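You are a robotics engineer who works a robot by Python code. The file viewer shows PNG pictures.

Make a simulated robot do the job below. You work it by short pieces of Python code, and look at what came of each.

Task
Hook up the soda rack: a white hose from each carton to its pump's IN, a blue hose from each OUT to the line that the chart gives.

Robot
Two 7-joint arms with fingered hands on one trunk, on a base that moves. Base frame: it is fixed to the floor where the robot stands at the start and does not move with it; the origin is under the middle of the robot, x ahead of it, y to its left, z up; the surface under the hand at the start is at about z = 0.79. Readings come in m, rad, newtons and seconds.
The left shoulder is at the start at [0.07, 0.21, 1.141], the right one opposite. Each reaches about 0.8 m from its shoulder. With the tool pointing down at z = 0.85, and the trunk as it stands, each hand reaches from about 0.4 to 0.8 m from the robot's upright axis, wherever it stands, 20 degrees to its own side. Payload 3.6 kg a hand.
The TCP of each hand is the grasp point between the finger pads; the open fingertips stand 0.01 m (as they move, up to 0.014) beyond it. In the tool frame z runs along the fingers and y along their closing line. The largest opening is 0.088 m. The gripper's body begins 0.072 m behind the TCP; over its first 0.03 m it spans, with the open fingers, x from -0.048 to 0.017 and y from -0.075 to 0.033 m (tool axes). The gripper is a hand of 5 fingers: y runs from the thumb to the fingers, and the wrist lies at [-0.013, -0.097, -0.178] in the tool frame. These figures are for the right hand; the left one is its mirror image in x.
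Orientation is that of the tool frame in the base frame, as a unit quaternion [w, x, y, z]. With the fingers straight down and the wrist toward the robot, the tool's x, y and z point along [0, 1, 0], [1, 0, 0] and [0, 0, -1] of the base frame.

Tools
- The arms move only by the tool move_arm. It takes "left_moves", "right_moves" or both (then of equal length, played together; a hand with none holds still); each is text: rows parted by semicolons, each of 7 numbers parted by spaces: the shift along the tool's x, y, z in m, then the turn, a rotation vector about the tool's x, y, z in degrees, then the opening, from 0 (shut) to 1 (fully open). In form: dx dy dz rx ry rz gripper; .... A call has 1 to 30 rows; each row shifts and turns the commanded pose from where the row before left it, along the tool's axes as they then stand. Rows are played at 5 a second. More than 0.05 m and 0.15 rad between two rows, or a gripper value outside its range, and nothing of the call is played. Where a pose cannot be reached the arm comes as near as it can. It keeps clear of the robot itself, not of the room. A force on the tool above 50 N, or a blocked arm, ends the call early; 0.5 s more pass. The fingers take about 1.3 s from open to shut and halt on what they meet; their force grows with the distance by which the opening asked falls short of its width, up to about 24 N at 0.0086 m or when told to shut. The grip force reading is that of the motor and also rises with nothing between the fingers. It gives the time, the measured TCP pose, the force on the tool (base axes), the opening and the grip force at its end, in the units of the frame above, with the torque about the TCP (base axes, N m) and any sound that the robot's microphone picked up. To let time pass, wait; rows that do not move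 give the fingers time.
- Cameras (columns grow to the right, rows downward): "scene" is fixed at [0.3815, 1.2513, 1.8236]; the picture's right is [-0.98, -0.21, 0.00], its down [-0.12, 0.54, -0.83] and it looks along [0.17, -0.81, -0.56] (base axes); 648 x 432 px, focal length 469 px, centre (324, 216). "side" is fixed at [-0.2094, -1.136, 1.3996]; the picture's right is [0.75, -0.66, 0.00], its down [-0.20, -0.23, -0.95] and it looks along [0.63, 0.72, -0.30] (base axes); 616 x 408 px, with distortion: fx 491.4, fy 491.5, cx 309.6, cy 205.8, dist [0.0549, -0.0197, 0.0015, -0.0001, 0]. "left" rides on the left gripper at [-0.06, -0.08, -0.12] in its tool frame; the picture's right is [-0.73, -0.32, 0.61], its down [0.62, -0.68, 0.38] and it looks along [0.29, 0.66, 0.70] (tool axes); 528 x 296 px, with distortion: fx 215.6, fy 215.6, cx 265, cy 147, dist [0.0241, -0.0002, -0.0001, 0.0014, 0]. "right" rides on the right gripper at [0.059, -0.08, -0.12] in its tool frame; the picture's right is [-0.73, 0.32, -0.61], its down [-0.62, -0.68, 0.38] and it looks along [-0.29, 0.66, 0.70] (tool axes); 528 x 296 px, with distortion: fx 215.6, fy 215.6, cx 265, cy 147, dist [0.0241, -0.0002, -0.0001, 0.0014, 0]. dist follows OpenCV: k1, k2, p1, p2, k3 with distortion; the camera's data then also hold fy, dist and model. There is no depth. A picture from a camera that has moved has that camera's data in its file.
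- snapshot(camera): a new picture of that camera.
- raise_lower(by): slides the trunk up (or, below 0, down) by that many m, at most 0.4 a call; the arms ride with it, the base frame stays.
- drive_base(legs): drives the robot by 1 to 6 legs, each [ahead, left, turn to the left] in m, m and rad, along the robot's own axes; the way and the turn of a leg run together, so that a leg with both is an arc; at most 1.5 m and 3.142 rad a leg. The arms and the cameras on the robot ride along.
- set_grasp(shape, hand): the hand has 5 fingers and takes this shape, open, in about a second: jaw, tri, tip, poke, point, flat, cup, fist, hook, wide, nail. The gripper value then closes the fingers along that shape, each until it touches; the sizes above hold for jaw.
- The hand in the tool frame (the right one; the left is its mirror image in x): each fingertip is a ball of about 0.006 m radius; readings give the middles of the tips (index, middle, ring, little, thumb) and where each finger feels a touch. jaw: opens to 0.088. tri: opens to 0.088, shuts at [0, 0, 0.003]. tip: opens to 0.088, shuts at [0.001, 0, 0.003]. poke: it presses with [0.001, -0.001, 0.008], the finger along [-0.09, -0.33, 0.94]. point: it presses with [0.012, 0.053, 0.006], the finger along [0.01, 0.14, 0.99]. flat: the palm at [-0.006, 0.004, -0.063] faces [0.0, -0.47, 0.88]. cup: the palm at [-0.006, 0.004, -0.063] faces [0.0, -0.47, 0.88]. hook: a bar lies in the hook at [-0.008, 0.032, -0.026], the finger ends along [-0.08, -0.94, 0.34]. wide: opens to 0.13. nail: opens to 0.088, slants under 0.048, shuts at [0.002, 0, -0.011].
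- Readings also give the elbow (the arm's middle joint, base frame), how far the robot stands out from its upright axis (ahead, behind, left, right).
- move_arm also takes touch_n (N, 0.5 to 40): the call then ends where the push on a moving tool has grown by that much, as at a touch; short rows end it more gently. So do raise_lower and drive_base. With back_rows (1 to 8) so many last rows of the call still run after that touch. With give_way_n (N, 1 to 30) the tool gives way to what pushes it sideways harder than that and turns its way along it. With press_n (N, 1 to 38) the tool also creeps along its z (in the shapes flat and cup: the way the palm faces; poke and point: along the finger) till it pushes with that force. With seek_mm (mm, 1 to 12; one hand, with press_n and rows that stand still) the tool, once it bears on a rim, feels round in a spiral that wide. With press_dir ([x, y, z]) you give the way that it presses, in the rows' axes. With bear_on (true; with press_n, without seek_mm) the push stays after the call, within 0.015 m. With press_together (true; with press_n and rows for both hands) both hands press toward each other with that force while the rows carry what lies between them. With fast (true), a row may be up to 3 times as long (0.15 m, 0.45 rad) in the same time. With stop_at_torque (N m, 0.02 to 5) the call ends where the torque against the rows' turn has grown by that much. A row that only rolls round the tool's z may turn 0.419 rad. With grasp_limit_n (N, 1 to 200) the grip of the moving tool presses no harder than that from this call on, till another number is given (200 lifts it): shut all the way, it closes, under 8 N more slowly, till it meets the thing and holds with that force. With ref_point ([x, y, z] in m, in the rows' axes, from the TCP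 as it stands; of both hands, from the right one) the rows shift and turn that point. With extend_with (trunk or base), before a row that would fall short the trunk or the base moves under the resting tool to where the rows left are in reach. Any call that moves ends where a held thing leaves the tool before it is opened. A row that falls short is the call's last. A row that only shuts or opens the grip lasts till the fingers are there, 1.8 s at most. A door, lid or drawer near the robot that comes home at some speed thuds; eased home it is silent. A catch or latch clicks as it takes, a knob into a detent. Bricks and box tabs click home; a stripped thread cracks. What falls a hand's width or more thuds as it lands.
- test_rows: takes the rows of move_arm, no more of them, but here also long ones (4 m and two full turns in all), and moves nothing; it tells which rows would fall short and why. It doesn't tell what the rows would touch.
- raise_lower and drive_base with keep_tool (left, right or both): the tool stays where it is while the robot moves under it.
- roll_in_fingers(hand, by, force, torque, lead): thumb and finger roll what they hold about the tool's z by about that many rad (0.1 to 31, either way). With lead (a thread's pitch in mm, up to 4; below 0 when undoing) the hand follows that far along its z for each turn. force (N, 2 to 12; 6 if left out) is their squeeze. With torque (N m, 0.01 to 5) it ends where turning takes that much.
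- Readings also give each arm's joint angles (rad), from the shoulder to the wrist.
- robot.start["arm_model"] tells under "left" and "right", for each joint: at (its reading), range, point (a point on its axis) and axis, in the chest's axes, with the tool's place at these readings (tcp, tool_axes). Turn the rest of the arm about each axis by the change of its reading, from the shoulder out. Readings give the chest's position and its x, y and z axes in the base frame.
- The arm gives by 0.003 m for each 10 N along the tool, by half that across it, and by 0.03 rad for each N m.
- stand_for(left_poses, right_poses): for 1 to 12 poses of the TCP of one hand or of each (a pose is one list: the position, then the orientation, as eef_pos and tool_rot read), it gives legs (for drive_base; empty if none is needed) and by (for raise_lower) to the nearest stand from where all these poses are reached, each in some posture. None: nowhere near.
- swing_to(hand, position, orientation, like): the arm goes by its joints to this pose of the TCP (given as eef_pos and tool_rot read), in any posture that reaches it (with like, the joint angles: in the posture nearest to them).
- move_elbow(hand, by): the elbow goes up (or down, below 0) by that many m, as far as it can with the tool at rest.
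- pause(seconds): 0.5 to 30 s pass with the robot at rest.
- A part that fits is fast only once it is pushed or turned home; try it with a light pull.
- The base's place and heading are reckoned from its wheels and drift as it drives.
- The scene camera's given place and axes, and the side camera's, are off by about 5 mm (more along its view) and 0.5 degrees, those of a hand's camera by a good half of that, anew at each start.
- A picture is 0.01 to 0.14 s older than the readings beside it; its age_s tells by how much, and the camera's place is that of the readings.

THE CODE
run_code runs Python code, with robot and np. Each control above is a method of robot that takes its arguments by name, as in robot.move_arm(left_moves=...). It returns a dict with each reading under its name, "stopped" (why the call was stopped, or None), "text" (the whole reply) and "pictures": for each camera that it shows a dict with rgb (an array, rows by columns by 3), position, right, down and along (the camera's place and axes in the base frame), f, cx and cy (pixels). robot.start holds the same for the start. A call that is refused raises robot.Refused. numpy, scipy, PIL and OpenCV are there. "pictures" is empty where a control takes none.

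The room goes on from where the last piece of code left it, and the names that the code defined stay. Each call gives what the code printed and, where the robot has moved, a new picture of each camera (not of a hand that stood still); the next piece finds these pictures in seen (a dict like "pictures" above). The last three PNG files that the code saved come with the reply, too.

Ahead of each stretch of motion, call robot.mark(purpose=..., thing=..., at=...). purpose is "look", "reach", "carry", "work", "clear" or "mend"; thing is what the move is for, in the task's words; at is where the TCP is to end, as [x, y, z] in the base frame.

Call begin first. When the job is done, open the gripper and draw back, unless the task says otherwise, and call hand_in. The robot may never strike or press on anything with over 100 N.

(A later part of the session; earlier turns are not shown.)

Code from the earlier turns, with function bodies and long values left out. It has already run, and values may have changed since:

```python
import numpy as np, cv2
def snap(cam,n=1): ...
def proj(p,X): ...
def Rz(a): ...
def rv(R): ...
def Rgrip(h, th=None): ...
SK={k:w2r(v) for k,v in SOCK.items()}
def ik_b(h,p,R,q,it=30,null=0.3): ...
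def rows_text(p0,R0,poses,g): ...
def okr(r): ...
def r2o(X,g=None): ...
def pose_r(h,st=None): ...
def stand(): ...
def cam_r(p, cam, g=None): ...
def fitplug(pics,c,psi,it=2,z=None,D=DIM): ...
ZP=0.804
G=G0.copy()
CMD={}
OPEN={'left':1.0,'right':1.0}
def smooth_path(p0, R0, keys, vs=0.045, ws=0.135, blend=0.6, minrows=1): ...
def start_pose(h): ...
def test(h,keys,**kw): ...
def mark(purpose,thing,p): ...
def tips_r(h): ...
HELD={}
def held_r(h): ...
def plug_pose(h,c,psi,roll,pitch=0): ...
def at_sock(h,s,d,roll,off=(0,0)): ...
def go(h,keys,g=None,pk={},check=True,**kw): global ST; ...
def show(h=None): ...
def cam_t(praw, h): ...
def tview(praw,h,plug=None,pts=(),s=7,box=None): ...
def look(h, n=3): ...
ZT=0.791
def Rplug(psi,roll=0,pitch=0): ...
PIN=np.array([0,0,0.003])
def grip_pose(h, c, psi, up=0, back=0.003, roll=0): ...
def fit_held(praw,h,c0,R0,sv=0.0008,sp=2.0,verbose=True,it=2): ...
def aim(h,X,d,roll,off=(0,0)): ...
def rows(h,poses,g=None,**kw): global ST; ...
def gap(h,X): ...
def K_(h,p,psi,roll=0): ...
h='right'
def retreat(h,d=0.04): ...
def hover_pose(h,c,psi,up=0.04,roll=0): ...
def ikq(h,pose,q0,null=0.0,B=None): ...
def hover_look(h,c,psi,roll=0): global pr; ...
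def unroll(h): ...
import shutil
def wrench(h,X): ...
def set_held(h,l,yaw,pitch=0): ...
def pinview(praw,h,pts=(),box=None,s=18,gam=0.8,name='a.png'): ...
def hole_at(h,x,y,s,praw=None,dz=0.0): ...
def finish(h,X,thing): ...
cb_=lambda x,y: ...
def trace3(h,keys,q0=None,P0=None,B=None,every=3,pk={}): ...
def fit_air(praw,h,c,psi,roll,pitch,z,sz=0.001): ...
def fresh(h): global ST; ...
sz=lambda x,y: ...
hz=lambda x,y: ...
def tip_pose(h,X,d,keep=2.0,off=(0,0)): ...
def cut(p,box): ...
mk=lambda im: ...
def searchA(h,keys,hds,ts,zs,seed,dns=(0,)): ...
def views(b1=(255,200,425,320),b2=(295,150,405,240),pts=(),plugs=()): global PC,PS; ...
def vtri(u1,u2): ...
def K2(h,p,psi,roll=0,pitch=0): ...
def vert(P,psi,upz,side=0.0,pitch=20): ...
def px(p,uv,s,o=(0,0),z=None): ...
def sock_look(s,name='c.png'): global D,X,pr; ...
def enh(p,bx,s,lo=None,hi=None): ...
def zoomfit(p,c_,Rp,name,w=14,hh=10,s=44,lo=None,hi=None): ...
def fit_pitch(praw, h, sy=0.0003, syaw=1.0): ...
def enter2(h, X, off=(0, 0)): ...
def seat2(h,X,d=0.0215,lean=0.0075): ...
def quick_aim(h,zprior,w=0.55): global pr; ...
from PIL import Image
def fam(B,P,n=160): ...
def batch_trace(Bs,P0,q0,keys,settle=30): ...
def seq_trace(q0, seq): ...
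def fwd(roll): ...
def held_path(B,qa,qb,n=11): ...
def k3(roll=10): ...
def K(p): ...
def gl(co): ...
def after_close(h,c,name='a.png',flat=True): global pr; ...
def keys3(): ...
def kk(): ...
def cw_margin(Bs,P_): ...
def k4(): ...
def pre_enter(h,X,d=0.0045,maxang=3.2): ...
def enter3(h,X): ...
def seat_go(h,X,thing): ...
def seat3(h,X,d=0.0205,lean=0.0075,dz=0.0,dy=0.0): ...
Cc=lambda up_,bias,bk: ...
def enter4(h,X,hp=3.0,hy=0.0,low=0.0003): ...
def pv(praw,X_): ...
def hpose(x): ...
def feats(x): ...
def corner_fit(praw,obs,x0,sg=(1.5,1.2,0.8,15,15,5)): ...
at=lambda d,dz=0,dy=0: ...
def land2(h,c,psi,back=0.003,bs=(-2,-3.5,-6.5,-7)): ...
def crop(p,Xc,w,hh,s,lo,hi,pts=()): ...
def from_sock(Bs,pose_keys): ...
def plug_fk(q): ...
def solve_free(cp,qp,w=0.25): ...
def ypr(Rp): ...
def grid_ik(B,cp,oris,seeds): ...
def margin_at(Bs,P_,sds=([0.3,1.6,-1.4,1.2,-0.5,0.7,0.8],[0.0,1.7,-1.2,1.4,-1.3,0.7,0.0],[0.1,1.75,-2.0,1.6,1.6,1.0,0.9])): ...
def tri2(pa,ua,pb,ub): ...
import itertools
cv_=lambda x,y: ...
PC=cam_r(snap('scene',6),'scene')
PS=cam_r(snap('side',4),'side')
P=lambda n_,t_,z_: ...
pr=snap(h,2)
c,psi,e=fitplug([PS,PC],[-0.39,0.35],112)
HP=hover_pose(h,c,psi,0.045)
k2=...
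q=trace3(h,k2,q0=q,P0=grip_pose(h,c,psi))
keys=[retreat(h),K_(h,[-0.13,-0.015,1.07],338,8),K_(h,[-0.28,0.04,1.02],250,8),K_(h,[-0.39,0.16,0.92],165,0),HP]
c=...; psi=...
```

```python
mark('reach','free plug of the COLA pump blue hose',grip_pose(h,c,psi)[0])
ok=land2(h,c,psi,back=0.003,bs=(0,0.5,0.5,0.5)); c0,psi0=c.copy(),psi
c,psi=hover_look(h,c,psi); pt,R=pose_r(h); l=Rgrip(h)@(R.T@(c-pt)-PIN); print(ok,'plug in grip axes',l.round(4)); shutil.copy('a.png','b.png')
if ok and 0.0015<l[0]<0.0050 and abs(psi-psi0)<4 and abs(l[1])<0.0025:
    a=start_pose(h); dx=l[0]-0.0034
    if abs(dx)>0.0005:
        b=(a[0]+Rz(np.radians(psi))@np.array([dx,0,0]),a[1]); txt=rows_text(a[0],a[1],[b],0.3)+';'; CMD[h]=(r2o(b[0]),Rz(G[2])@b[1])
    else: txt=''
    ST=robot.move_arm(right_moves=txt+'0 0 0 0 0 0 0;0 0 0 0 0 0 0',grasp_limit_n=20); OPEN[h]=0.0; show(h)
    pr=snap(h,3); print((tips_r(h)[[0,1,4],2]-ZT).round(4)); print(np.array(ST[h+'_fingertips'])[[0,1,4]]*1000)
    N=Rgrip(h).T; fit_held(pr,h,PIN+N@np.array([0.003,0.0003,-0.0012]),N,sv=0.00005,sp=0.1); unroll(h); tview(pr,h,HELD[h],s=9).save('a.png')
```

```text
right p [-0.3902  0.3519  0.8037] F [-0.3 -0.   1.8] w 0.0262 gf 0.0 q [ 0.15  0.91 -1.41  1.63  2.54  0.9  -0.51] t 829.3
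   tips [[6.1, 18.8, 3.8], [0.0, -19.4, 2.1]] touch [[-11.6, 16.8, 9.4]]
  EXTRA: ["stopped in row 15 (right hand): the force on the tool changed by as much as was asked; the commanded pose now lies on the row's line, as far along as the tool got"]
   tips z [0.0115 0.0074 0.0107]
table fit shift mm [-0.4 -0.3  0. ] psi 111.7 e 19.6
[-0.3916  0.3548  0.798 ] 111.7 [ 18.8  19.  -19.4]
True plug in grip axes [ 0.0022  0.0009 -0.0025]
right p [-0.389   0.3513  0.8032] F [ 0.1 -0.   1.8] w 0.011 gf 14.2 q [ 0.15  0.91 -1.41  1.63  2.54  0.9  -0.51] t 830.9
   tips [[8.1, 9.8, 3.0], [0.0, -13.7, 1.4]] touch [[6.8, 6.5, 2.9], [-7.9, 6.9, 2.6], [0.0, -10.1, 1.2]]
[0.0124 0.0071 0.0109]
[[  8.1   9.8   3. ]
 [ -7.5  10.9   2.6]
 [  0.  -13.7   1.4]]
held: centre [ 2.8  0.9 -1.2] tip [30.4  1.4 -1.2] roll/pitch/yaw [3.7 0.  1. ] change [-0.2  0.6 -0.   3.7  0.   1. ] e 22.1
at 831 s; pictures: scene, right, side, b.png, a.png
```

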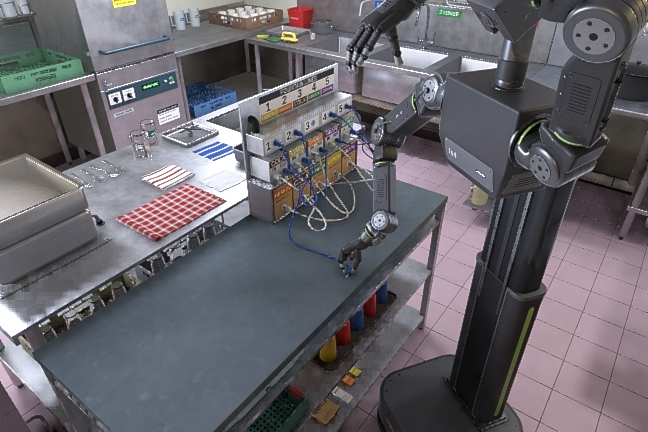

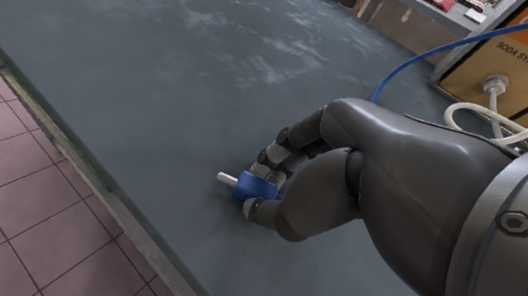

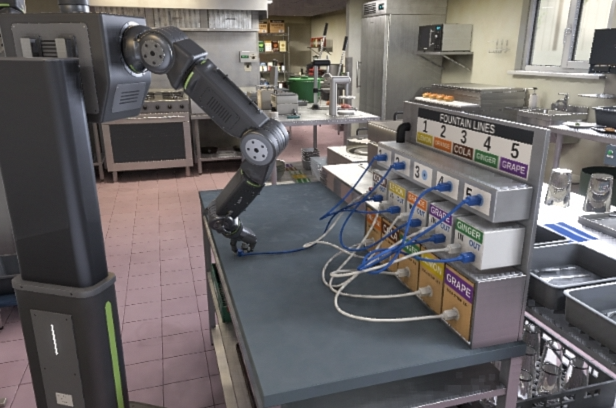

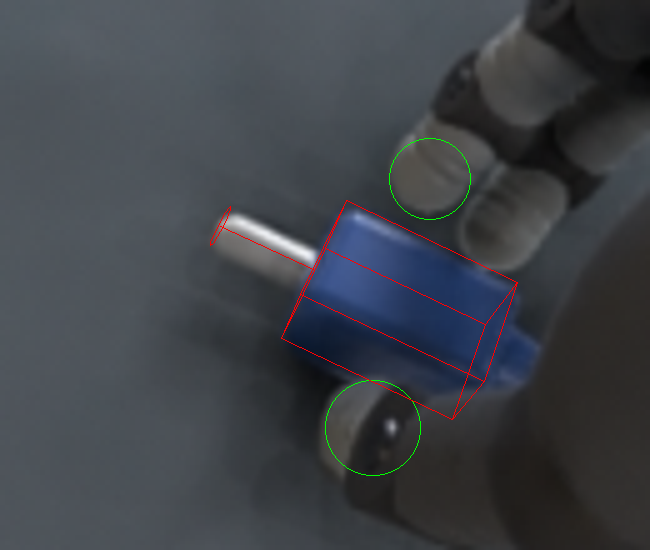

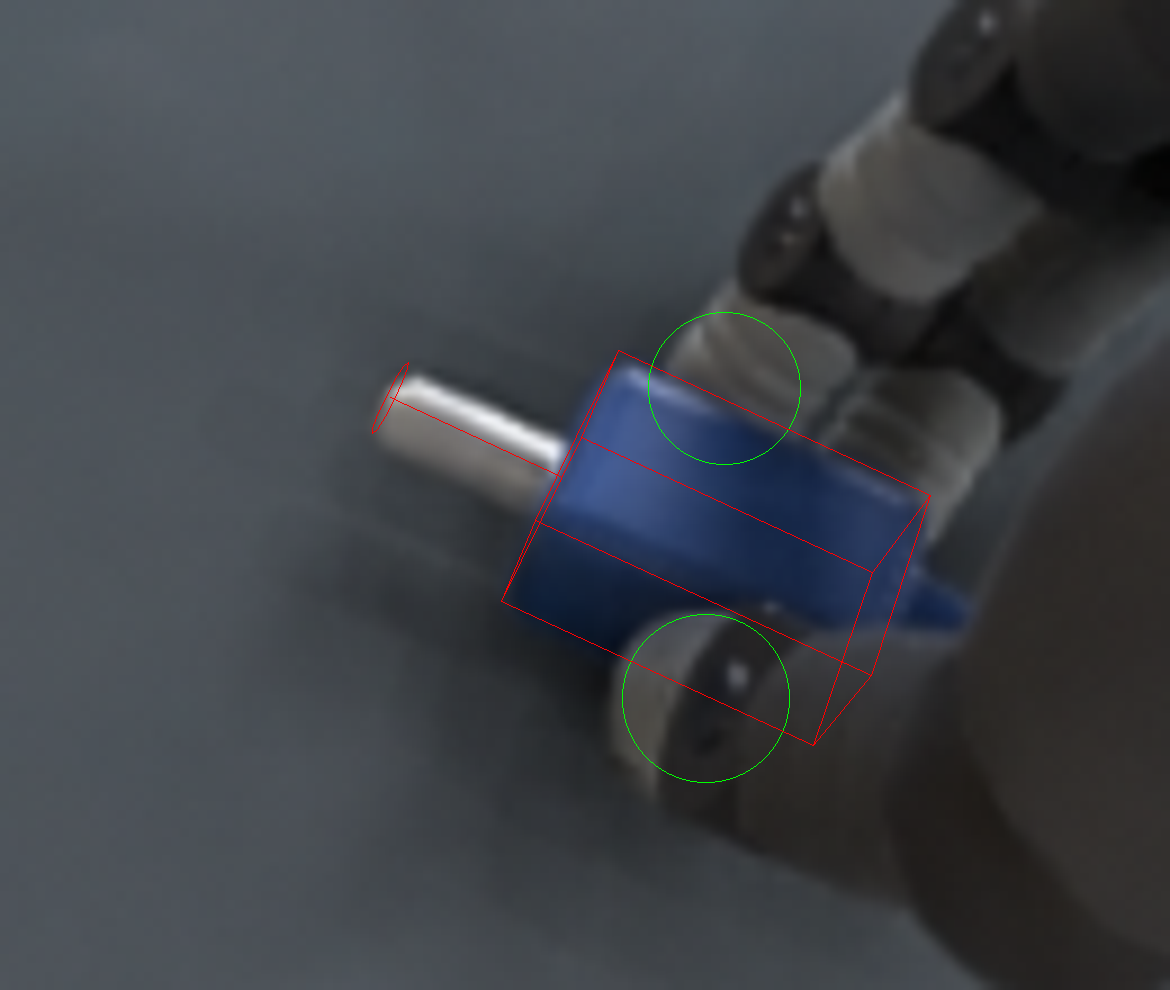

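```python
set_held(h,[2.8,1.3,-1.5],1.0,0); cc,Rp=held_r(h)
k2=[plug_pose(h,cc+[0.004,-0.012,0.04],psi+4,0),plug_pose(h,[-0.38,0.17,0.925],165,0),plug_pose(h,[-0.275,0.06,1.04],250,8),plug_pose(h,[-0.13,0.0,1.115],338,8),at_sock(h,'L3',0.028,8)]
q=trace3(h,k2,every=0); mark('carry','COLA pump blue hose to line 3',k2[-1][0])
if go(h,k2): sock_look('L3'); PS=cam_r(snap('side',4),'side'); zoomfit(PS,*held_r(h),'b.png',w=16,hh=10,s=44,lo=0,hi=170)
```

```text
min margin 0.3 min |q6| 0.47 34 rows
go 34 rows; off mm [-1.9 -0.8 -0.9] deg [-0.1   0.3  -0.14]
right p [-0.0192 -0.0077  1.1027] F [ 0.8 -0.1 -1. ] w 0.0101 gf 13.8 q [-0.21  1.96 -0.94  1.4  -1.59  0.72 -0.46] t 838.8
   tips [[7.7, 9.6, 3.1], [-0.9, -13.1, 2.0]] touch [[7.0, 6.7, 2.6], [-7.7, 7.4, 2.9], [-0.8, -10.3, 1.7]]
{}
no holes seen
body front - socket mm [-28.4  -0.7  -0.7] axis [ 1.    -0.003 -0.002]
at 839 s; pictures: scene, right, side, c.png, b.png
```

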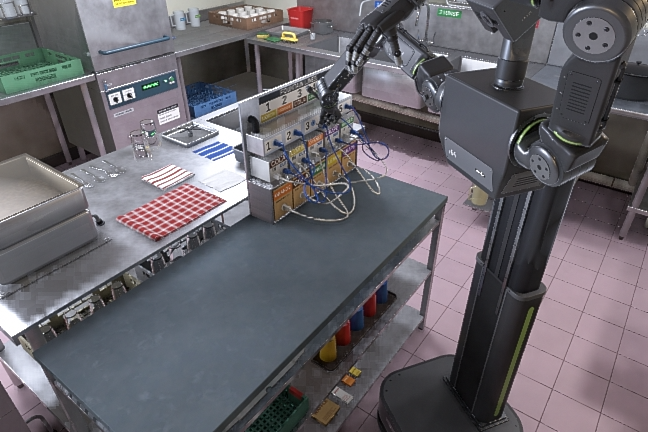

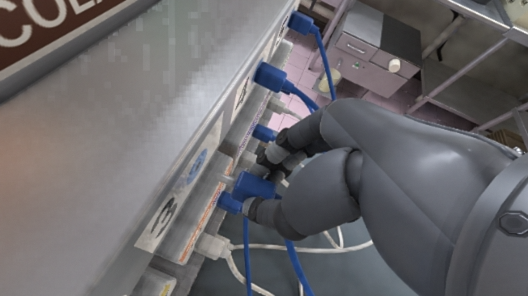

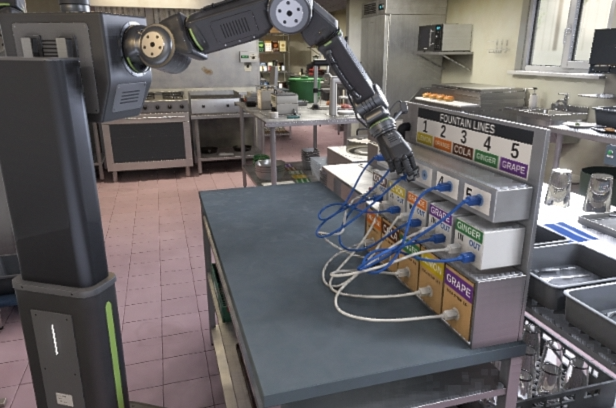

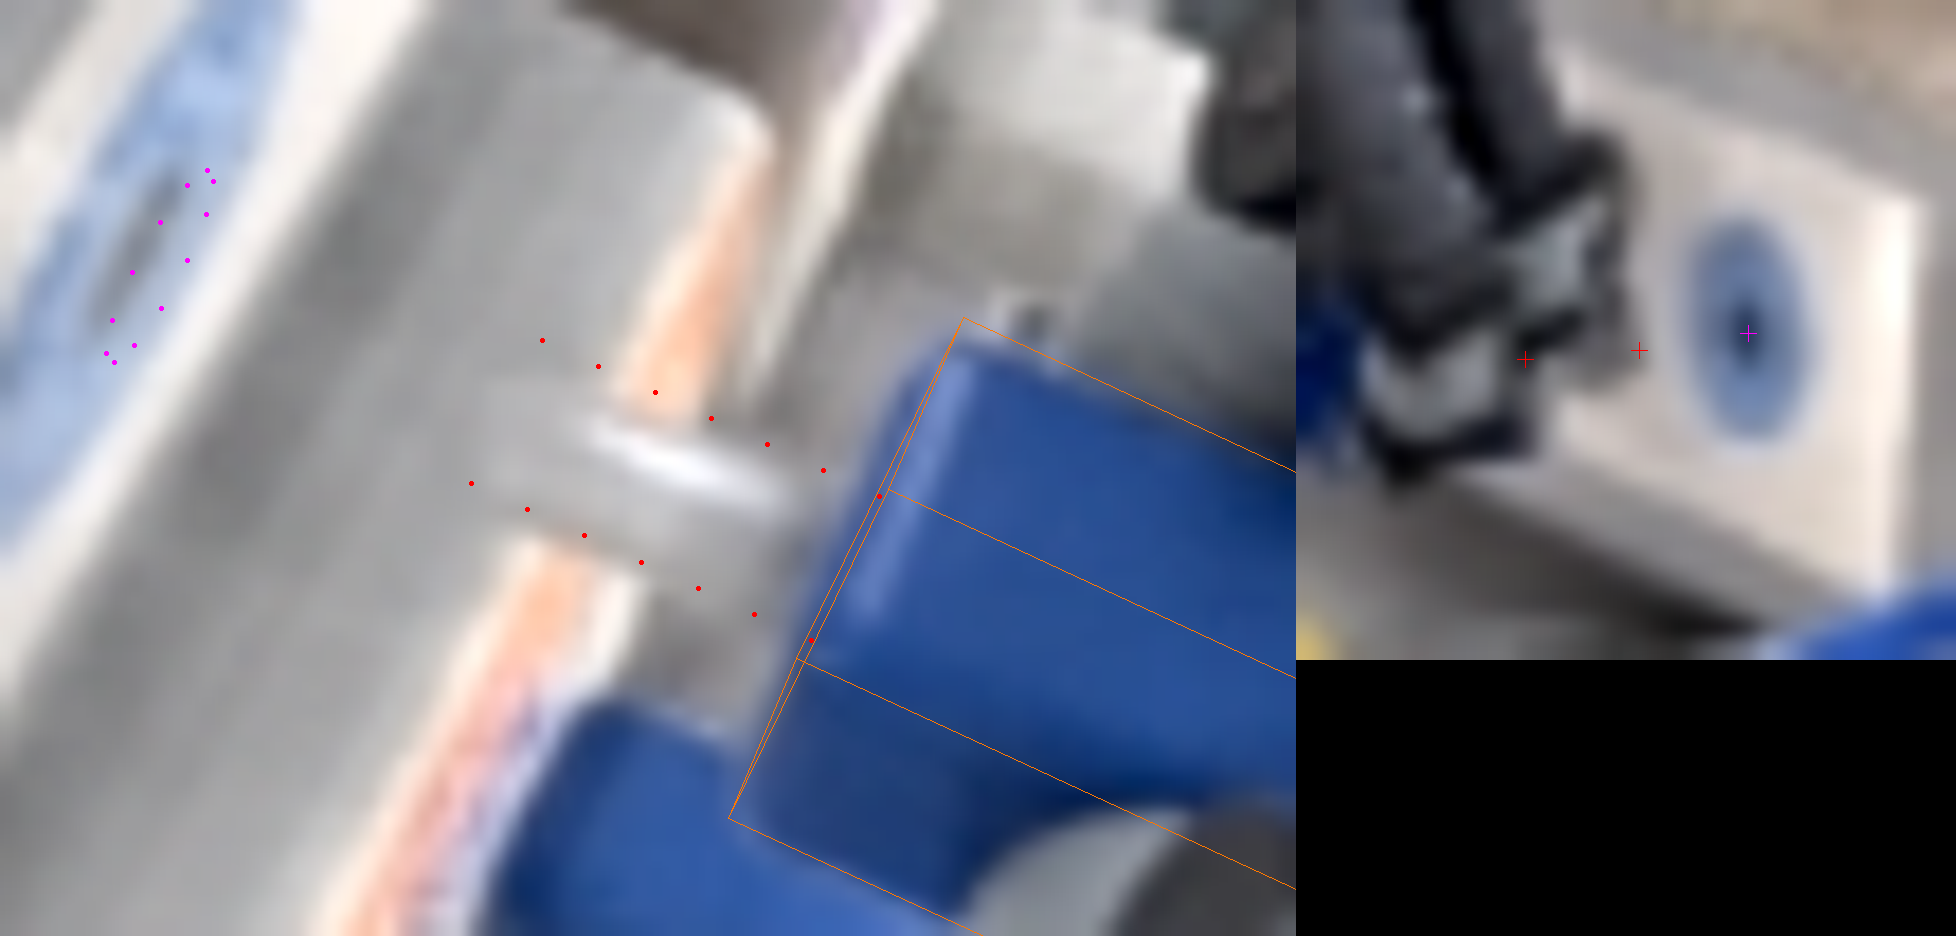

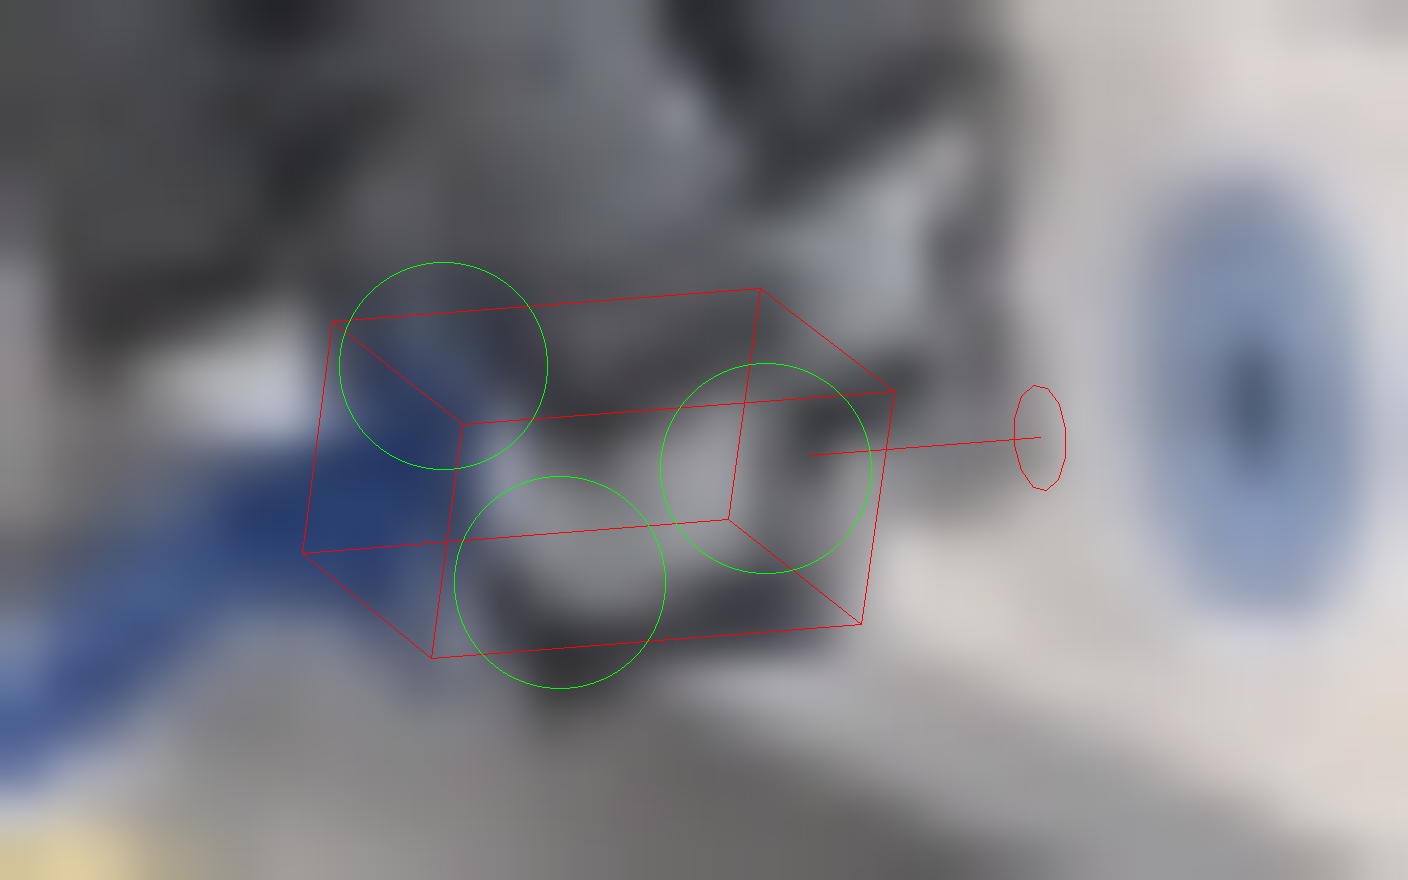

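```python
X=hole_at(h,136,252,'L3'); set_held(h,[3.0,1.1,-2.7],1.8,-1.5)
mark('work','COLA pump blue hose into line 3',aim(h,X,0,8)[0])
pre_enter(h,X,0.0045,maxang=3.5); pr=look(h,3); gap(h,X); cc,Rp=held_r(h); print('tip-X',((cc+Rp[:,0]*0.02755-X)*1000).round(1))
pinview(pr,h,[X],box=(195,152,280,215),s=16)
PS=cam_r(snap('side',4),'side'); zoomfit(PS,*held_r(h),'b.png',w=16,hh=10,s=44,lo=10,hi=140)
```

```text
socket - model [ 1.1 -0.1  0. ]
right p [-0.0082 -0.008   1.1033] F [ 0.   0.1 -0.5] w 0.0101 gf 13.7 q [-0.22  1.93 -0.9   1.34 -1.58  0.74 -0.51] t 840.2
   tips [[8.4, 10.5, 4.4], [0.2, -14.4, 1.8]] touch [[7.0, 7.3, 3.4], [-7.3, 6.9, 2.7], [0.4, -9.8, 2.0]]
off [-1.1 -0.8 -0.8]
body front - socket mm [-19.2  -0.2  -1. ] axis [1.    0.007 0.025]
tip-X [-4.9 -0.1 -0.6]
at 840 s; pictures: scene, right, side, a.png, b.png
```

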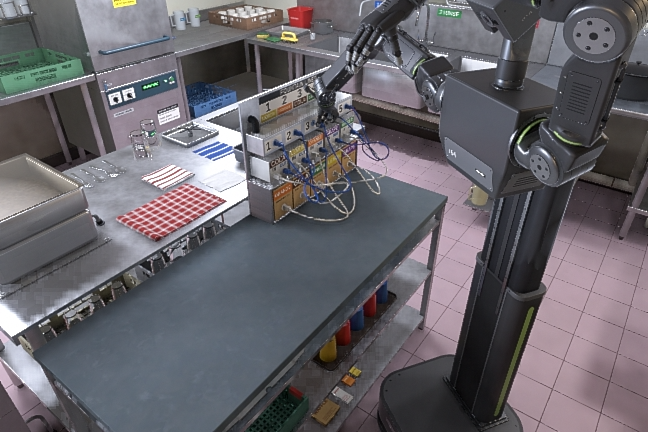

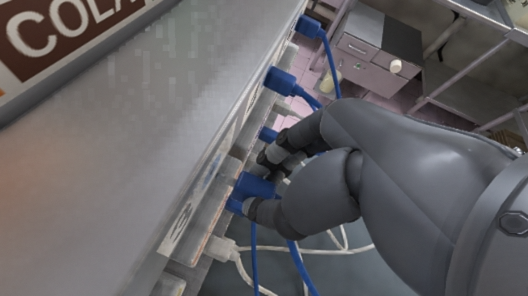

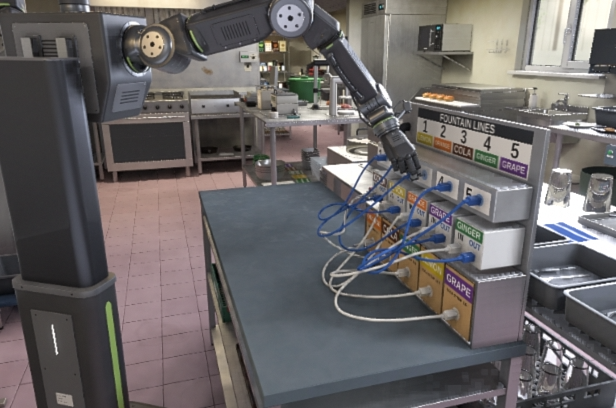

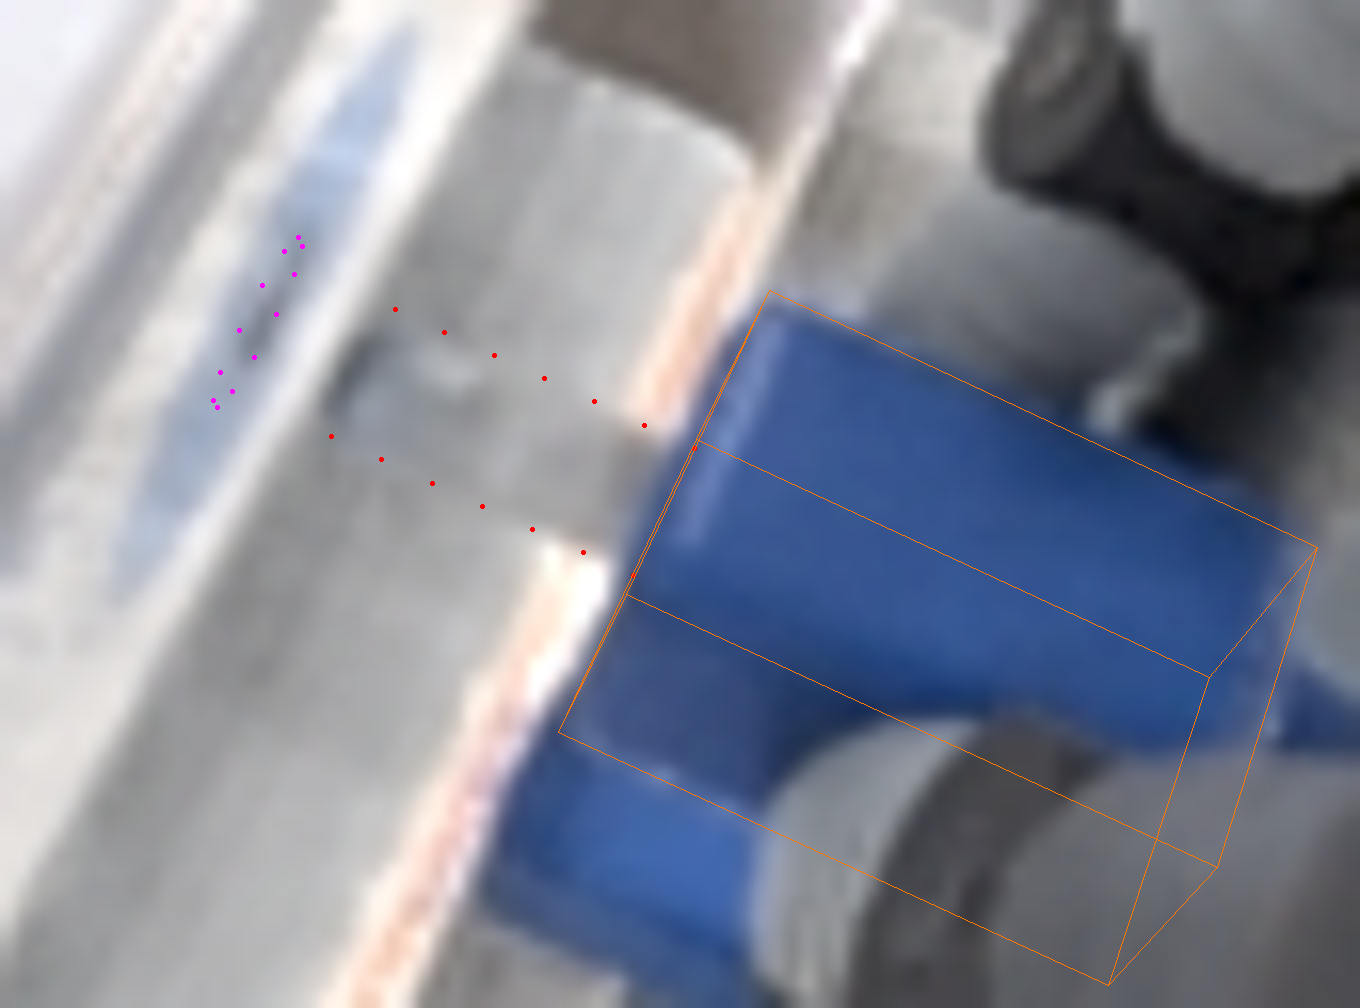

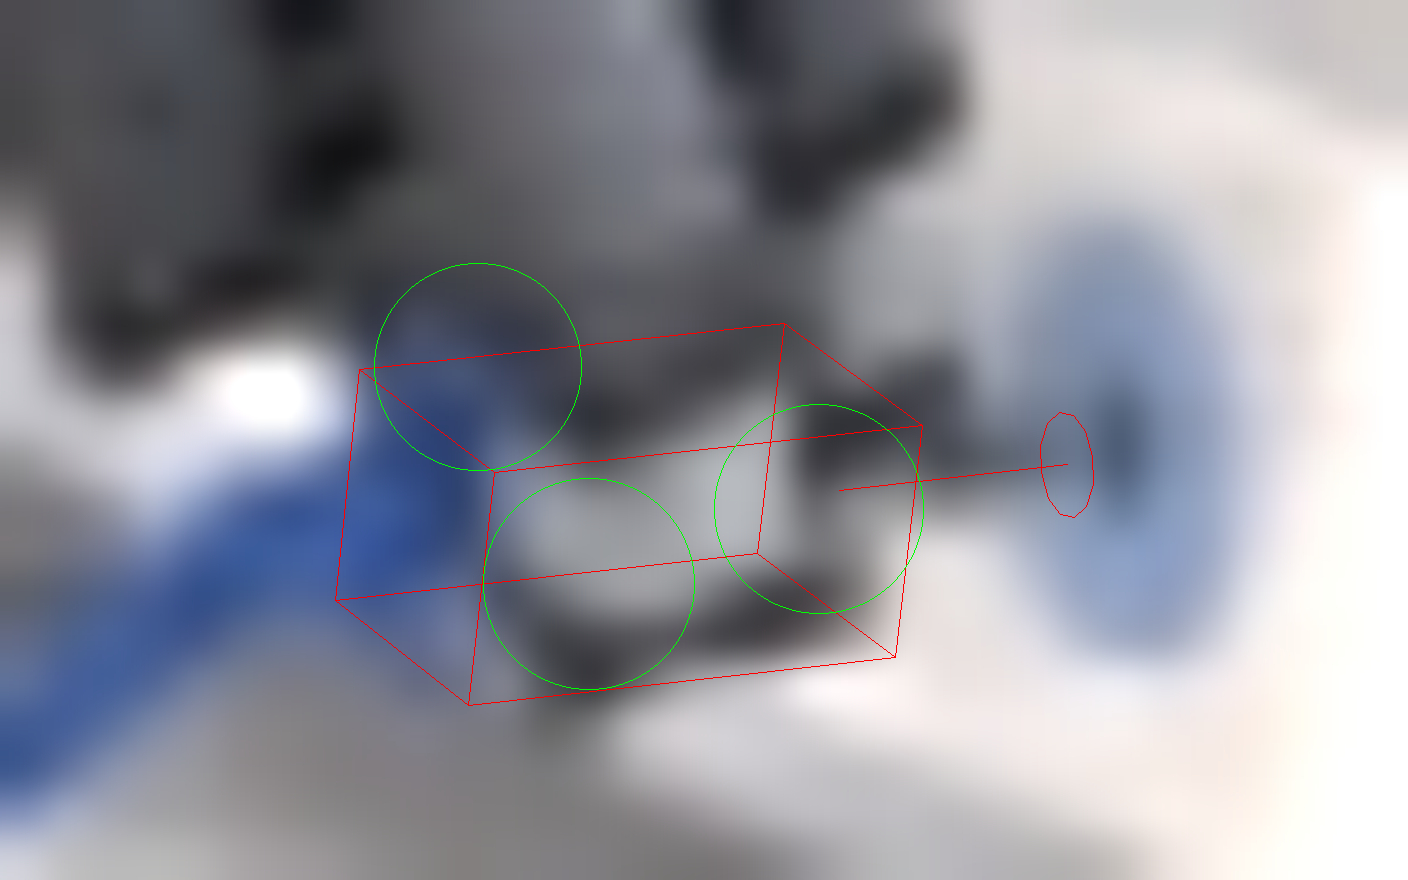

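```python
a=start_pose(h); P=lambda n_,t_,z_:(a[0]+np.array([n_,t_,z_])*0.001,a[1]); dt,dz=-0.6,0.7
rows(h,[P(1.5,dt,dz),P(3.2,dt,dz),P(5,dt,dz),P(6.8,dt,dz),P(8.6,dt,dz),P(10,dt,dz)],touch_n=6); g=gap(h,X); wrench(h,X)
ok=False
if not ST['stopped'] and g[0]>-0.0122:
    ok=seat3(h,X,d=0.0205,lean=0.0075,dz=0.0); print(ok)
    if ok: finish(h,X,'blue hose plug in line 3')
pr=snap(h,2); pinview(pr,h,[X],box=(200,150,290,215),s=14)
```

```text
right p [ 0.001  -0.0086  1.1037] F [-3.9 -0.4 -1.8] w 0.0101 gf 20.1 q [-0.22  1.9  -0.86  1.27 -1.56  0.78 -0.56] t 842.0
   tips [[7.1, 10.7, 4.1], [-0.2, -13.8, 2.3]] touch [[7.0, 6.5, 4.4], [-8.2, 7.2, 2.8], [-0.6, -10.5, 1.4]]
body front - socket mm [-10.6  -1.5  -0.8] axis [1.    0.008 0.023]
   F [-3.9 -0.4 -1.8] M about pin [ 0.039 -0.071  0.008] False
right p [ 0.015  -0.0058  1.1045] F [-13.5  -7.6   0.3] w 0.0095 gf 23.7 q [-0.24  1.82 -0.73  1.16 -1.59  0.87 -0.64] t 844.2
   tips [[5.1, 10.9, 4.1], [-4.3, -12.0, 1.1]] touch [[5.0, 8.1, 3.4], [-8.9, 8.2, 2.8], [-4.1, -8.6, 1.4]]
  EXTRA: ['heard: snap']
body front - socket mm [ 3.4  1.2 -0. ] axis [1.    0.003 0.023]
   F [-13.5  -7.6   0.3] M about pin [-0.002 -0.026  0.053] True
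True
right p [ 0.0161 -0.0078  1.1043] F [-1.6 -0.4 -1. ] w 0.0271 gf 0.0 q [-0.23  1.85 -0.78  1.19 -1.57  0.83 -0.62] t 846.0
   tips [[6.4, 19.9, 3.4], [-0.2, -21.5, 2.9]] touch [[11.6, 21.4, 9.1]]
at 846 s; pictures: scene, right, side, a.png
```

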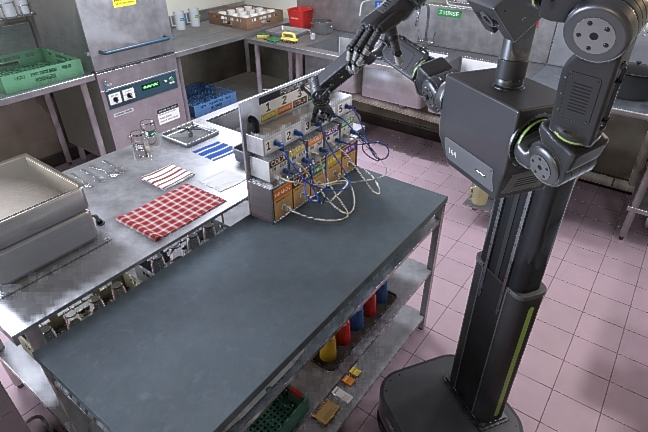

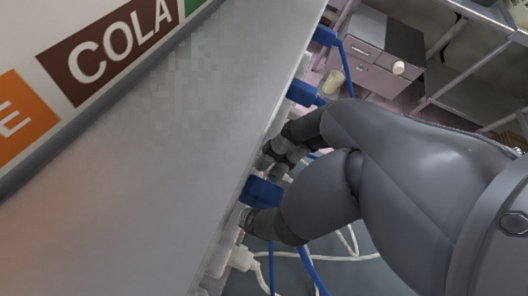

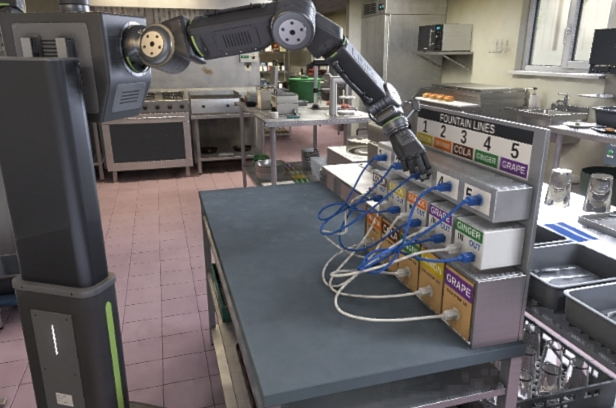

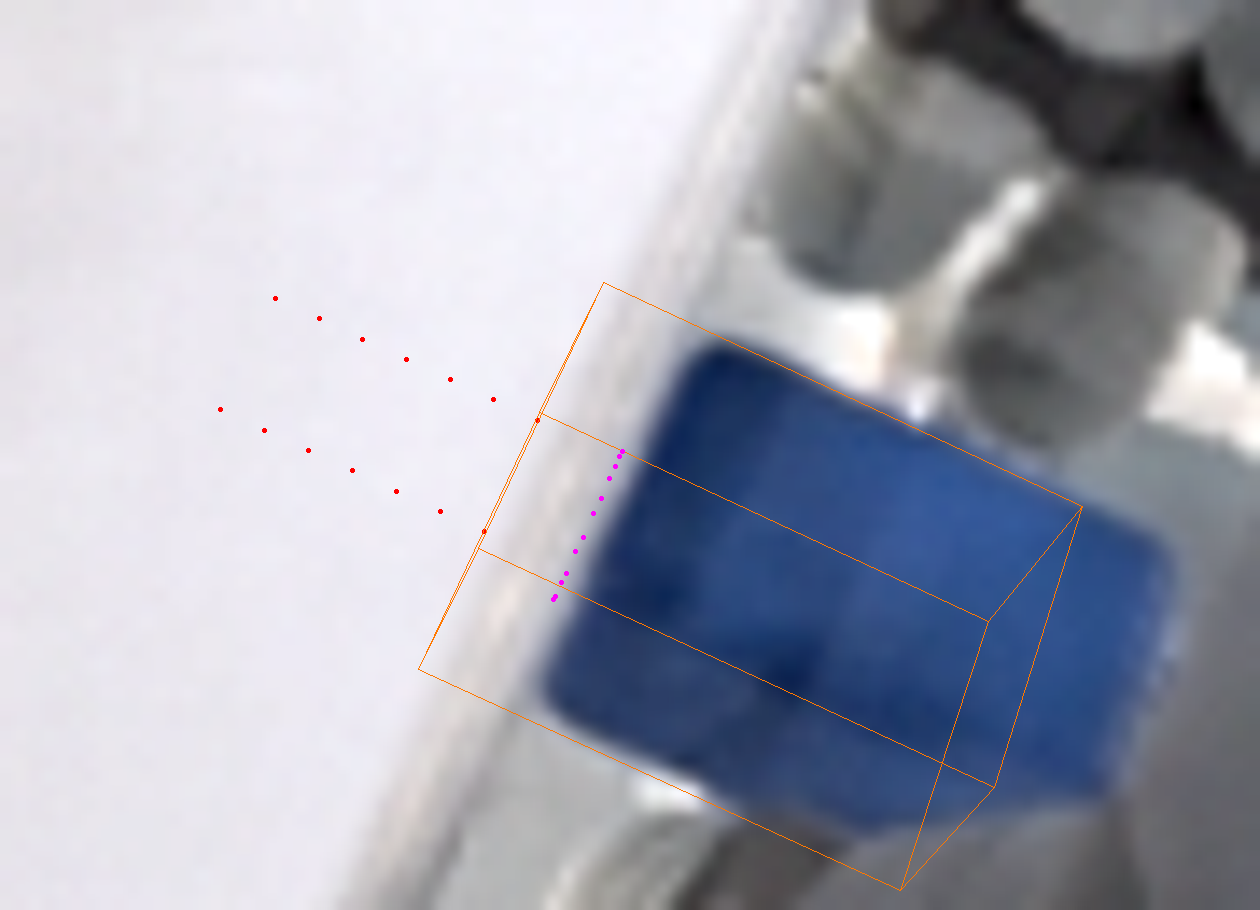

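```python
a=start_pose(h); praw=snap(h,1); ks=[k for k in SK if k[0] in 'CIOL']; Pk_=np.array([SK[k] for k in ks]); print(len(ks))
pt0,R0_=pose_r(h); pcam=cam_t(praw,h)
cands=[]
for n_,t_,z_ in itertools.product((-0.30,-0.36),(-0.05,0.05,0.15),(1.08,1.15)):
    for ps,pi,ro in itertools.product((0,15,30,45),(0,-15,-30,-45),(0,8,20)):
        P_=K2(h,[n_,t_,z_],ps,ro,pi); L_=(Pk_-P_[0])@P_[1]; uv=proj(pcam,L_); front=((L_-pcam['position'])@pcam['along'])>0.05
        free=front&(uv[:,0]>8)&(uv[:,1]>8)&(uv[:,1]<288)&(uv[:,0]<520)&((uv[:,0]<225)|(uv[:,1]<90))
        cands.append((free.sum(),np.degrees(np.linalg.norm(rv(a[1].T@P_[1]))),(n_,t_,z_,ps,pi,ro),P_))
cands.sort(key=lambda r:(-r[0],r[1]))
for r in cands[:10]:
    q,m=ikq(h,r[3],ST[h+'_joint angles'],null=0.15); print(r[0],round(r[1]),r[2],round(m,2),q.round(1))
```

```text
20
19 31 (-0.36, 0.15, 1.15, 0, -30, 0) -3.6 [ 0.1  1.4 -0.7  2.5 -2.4  1.4  1. ]
18 15 (-0.3, 0.15, 1.15, 0, -15, 8) -1.07 [-0.5  2.4 -0.5  2.5 -2.3  1.3  1.2]
18 17 (-0.3, 0.15, 1.15, 0, -15, 0) -0.7 [-0.7  2.4 -0.3  2.5 -2.1  1.3  1.2]
18 23 (-0.3, 0.15, 1.15, 15, -15, 0) -1.29 [-0.7  2.4 -0.5  2.5 -2.4  1.4  1.2]
18 23 (-0.36, 0.15, 1.15, 15, -15, 0) -1.96 [-0.9  2.6 -0.3  2.5 -2.4  1.4  1.5]
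18 30 (-0.3, 0.15, 1.15, 0, -30, 8) -0.97 [-1.   2.6 -0.3  2.5 -2.3  1.4  1.8]
18 30 (-0.36, 0.15, 1.08, 0, -30, 8) -2.89 [ 0.1  1.3 -1.2  2.5 -2.9  1.4  1.1]
18 30 (-0.36, 0.15, 1.15, 0, -30, 8) -2.43 [-0.3  1.6 -0.6  2.5 -2.7  1.4  1.1]
18 31 (-0.36, 0.15, 1.08, 0, -30, 0) -3.67 [ 0.2  1.2 -1.1  2.5 -2.6  1.4  1.1]
18 32 (-0.3, 0.15, 1.15, 30, 0, 0) -1.35 [-0.2  2.3 -0.8  2.5 -2.5  1.2  0.5]
at 846 s; pictures: none, as the robot has not moved
```

```python
cands=[]
for n_,t_,z_ in itertools.product((-0.20,-0.25,-0.30),(-0.08,0.0,0.08,0.16,0.3),(1.05,1.10,1.16)):
    for ps,pi,ro in itertools.product((-15,0,15,30),(10,0,-15),(-10,0,8)):
        P_=K2(h,[n_,t_,z_],ps,ro,pi); L_=(Pk_-P_[0])@P_[1]; uv=proj(pcam,L_); front=((L_-pcam['position'])@pcam['along'])>0.05
        free=front&(uv[:,0]>8)&(uv[:,1]>8)&(uv[:,1]<288)&(uv[:,0]<520)&((uv[:,0]<225)|(uv[:,1]<90))
        cands.append((free.sum(),np.degrees(np.linalg.norm(rv(a[1].T@P_[1]))),(n_,t_,z_,ps,pi,ro),P_))
B=stand(); Rb=Rz(B[2]); o=np.array([B[0],B[1],B[3]]); pt_=np.array([r[3][0] for r in cands]); Rt_=np.array([r[3][1] for r in cands])
q,m,_=ik_b(h,(pt_-o)@Rb,Rb.T@Rt_,np.tile(ST[h+'_joint angles'],(len(cands),1)),it=30,null=0.15)
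idx=[i for i in range(len(cands)) if m[i]>0.15 and q[i,5]>0.3]; idx.sort(key=lambda i:(-cands[i][0],cands[i][1]))
for i in idx[:12]: print(cands[i][0],round(cands[i][1]),cands[i][2],m[i].round(2),q[i].round(1))
```

```text
18 17 (-0.2, 0.16, 1.16, 0, -15, 0) 0.16 [-0.5  2.4 -0.4  2.4 -2.   1.2  0.8]
18 27 (-0.2, 0.16, 1.16, 15, 10, -10) 0.2 [-0.4  2.4 -0.4  2.2 -1.8  1.2  0. ]
17 1 (-0.2, 0.16, 1.16, 0, 0, 8) 0.24 [-0.2  2.3 -0.6  2.3 -1.8  1.1  0.3]
17 8 (-0.2, 0.16, 1.16, 0, 0, 0) 0.24 [-0.3  2.3 -0.5  2.2 -1.7  1.2  0.3]
17 17 (-0.2, 0.16, 1.1, 0, -15, 0) 0.19 [-0.8  2.3 -0.3  2.3 -2.1  1.2  0.9]
17 18 (-0.2, 0.16, 1.16, 15, 0, 0) 0.17 [-0.2  2.3 -0.6  2.3 -2.   1.1  0.2]
17 21 (-0.2, 0.16, 1.16, -15, -15, 8) 0.22 [-0.4  2.3 -0.4  2.3 -1.8  1.2  0.8]
17 21 (-0.2, 0.3, 1.16, 15, 10, 0) 0.15 [-0.7  2.4  0.   2.  -1.5  1.2 -0. ]
17 23 (-0.2, 0.16, 1.16, -15, -15, 0) 0.18 [-0.6  2.4 -0.3  2.2 -1.7  1.2  0.8]
17 24 (-0.2, 0.16, 1.1, 15, 0, -10) 0.2 [-0.8  2.3 -0.3  2.2 -2.   1.2  0.4]
17 32 (-0.2, 0.16, 1.1, 30, 0, 0) 0.18 [-0.4  2.1 -0.7  2.3 -2.4  1.1  0.3]
17 34 (-0.2, 0.08, 1.16, 30, 10, 0) 0.18 [ 0.1  2.4 -1.1  2.3 -2.2  0.9 -0.2]
at 846 s; pictures: none, as the robot has not moved
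```

```python
END=K2(h,[-0.20,0.15,1.16],0,4,-5)
keys=[retreat(h),END]; trace3(h,keys,every=0); print(test(h,keys))
mark('clear','soda rack',END[0])
p0,R0=start_pose(h); poses=smooth_path(p0,R0,keys); n=len(poses); gs=[OPEN[h]+(1-OPEN[h])*max(0,(k+1-2)/(n-2)) for k in range(n)]
rows(h,poses,g=gs)
pr=snap(h,4); Image.fromarray(pr['rgb'][:,:330]).resize((1650,1480),Image.BICUBIC).save('c.png')
views(b1=(300,100,540,345),b2=(240,80,400,235))
```

```text
min margin 0.2 min |q6| 0.77 8 rows
every row is in reach
right p [-0.1998  0.1493  1.1617] F [-0.4  0.1 -0.2] w 0.082 gf 0.0 q [-0.22  2.3  -0.64  2.34 -1.91  1.13  0.46] t 848.2
scales (300, 100) 6 (240, 80) 8
at 848 s; pictures: scene, right, side, c.png, a.png, b.png
```

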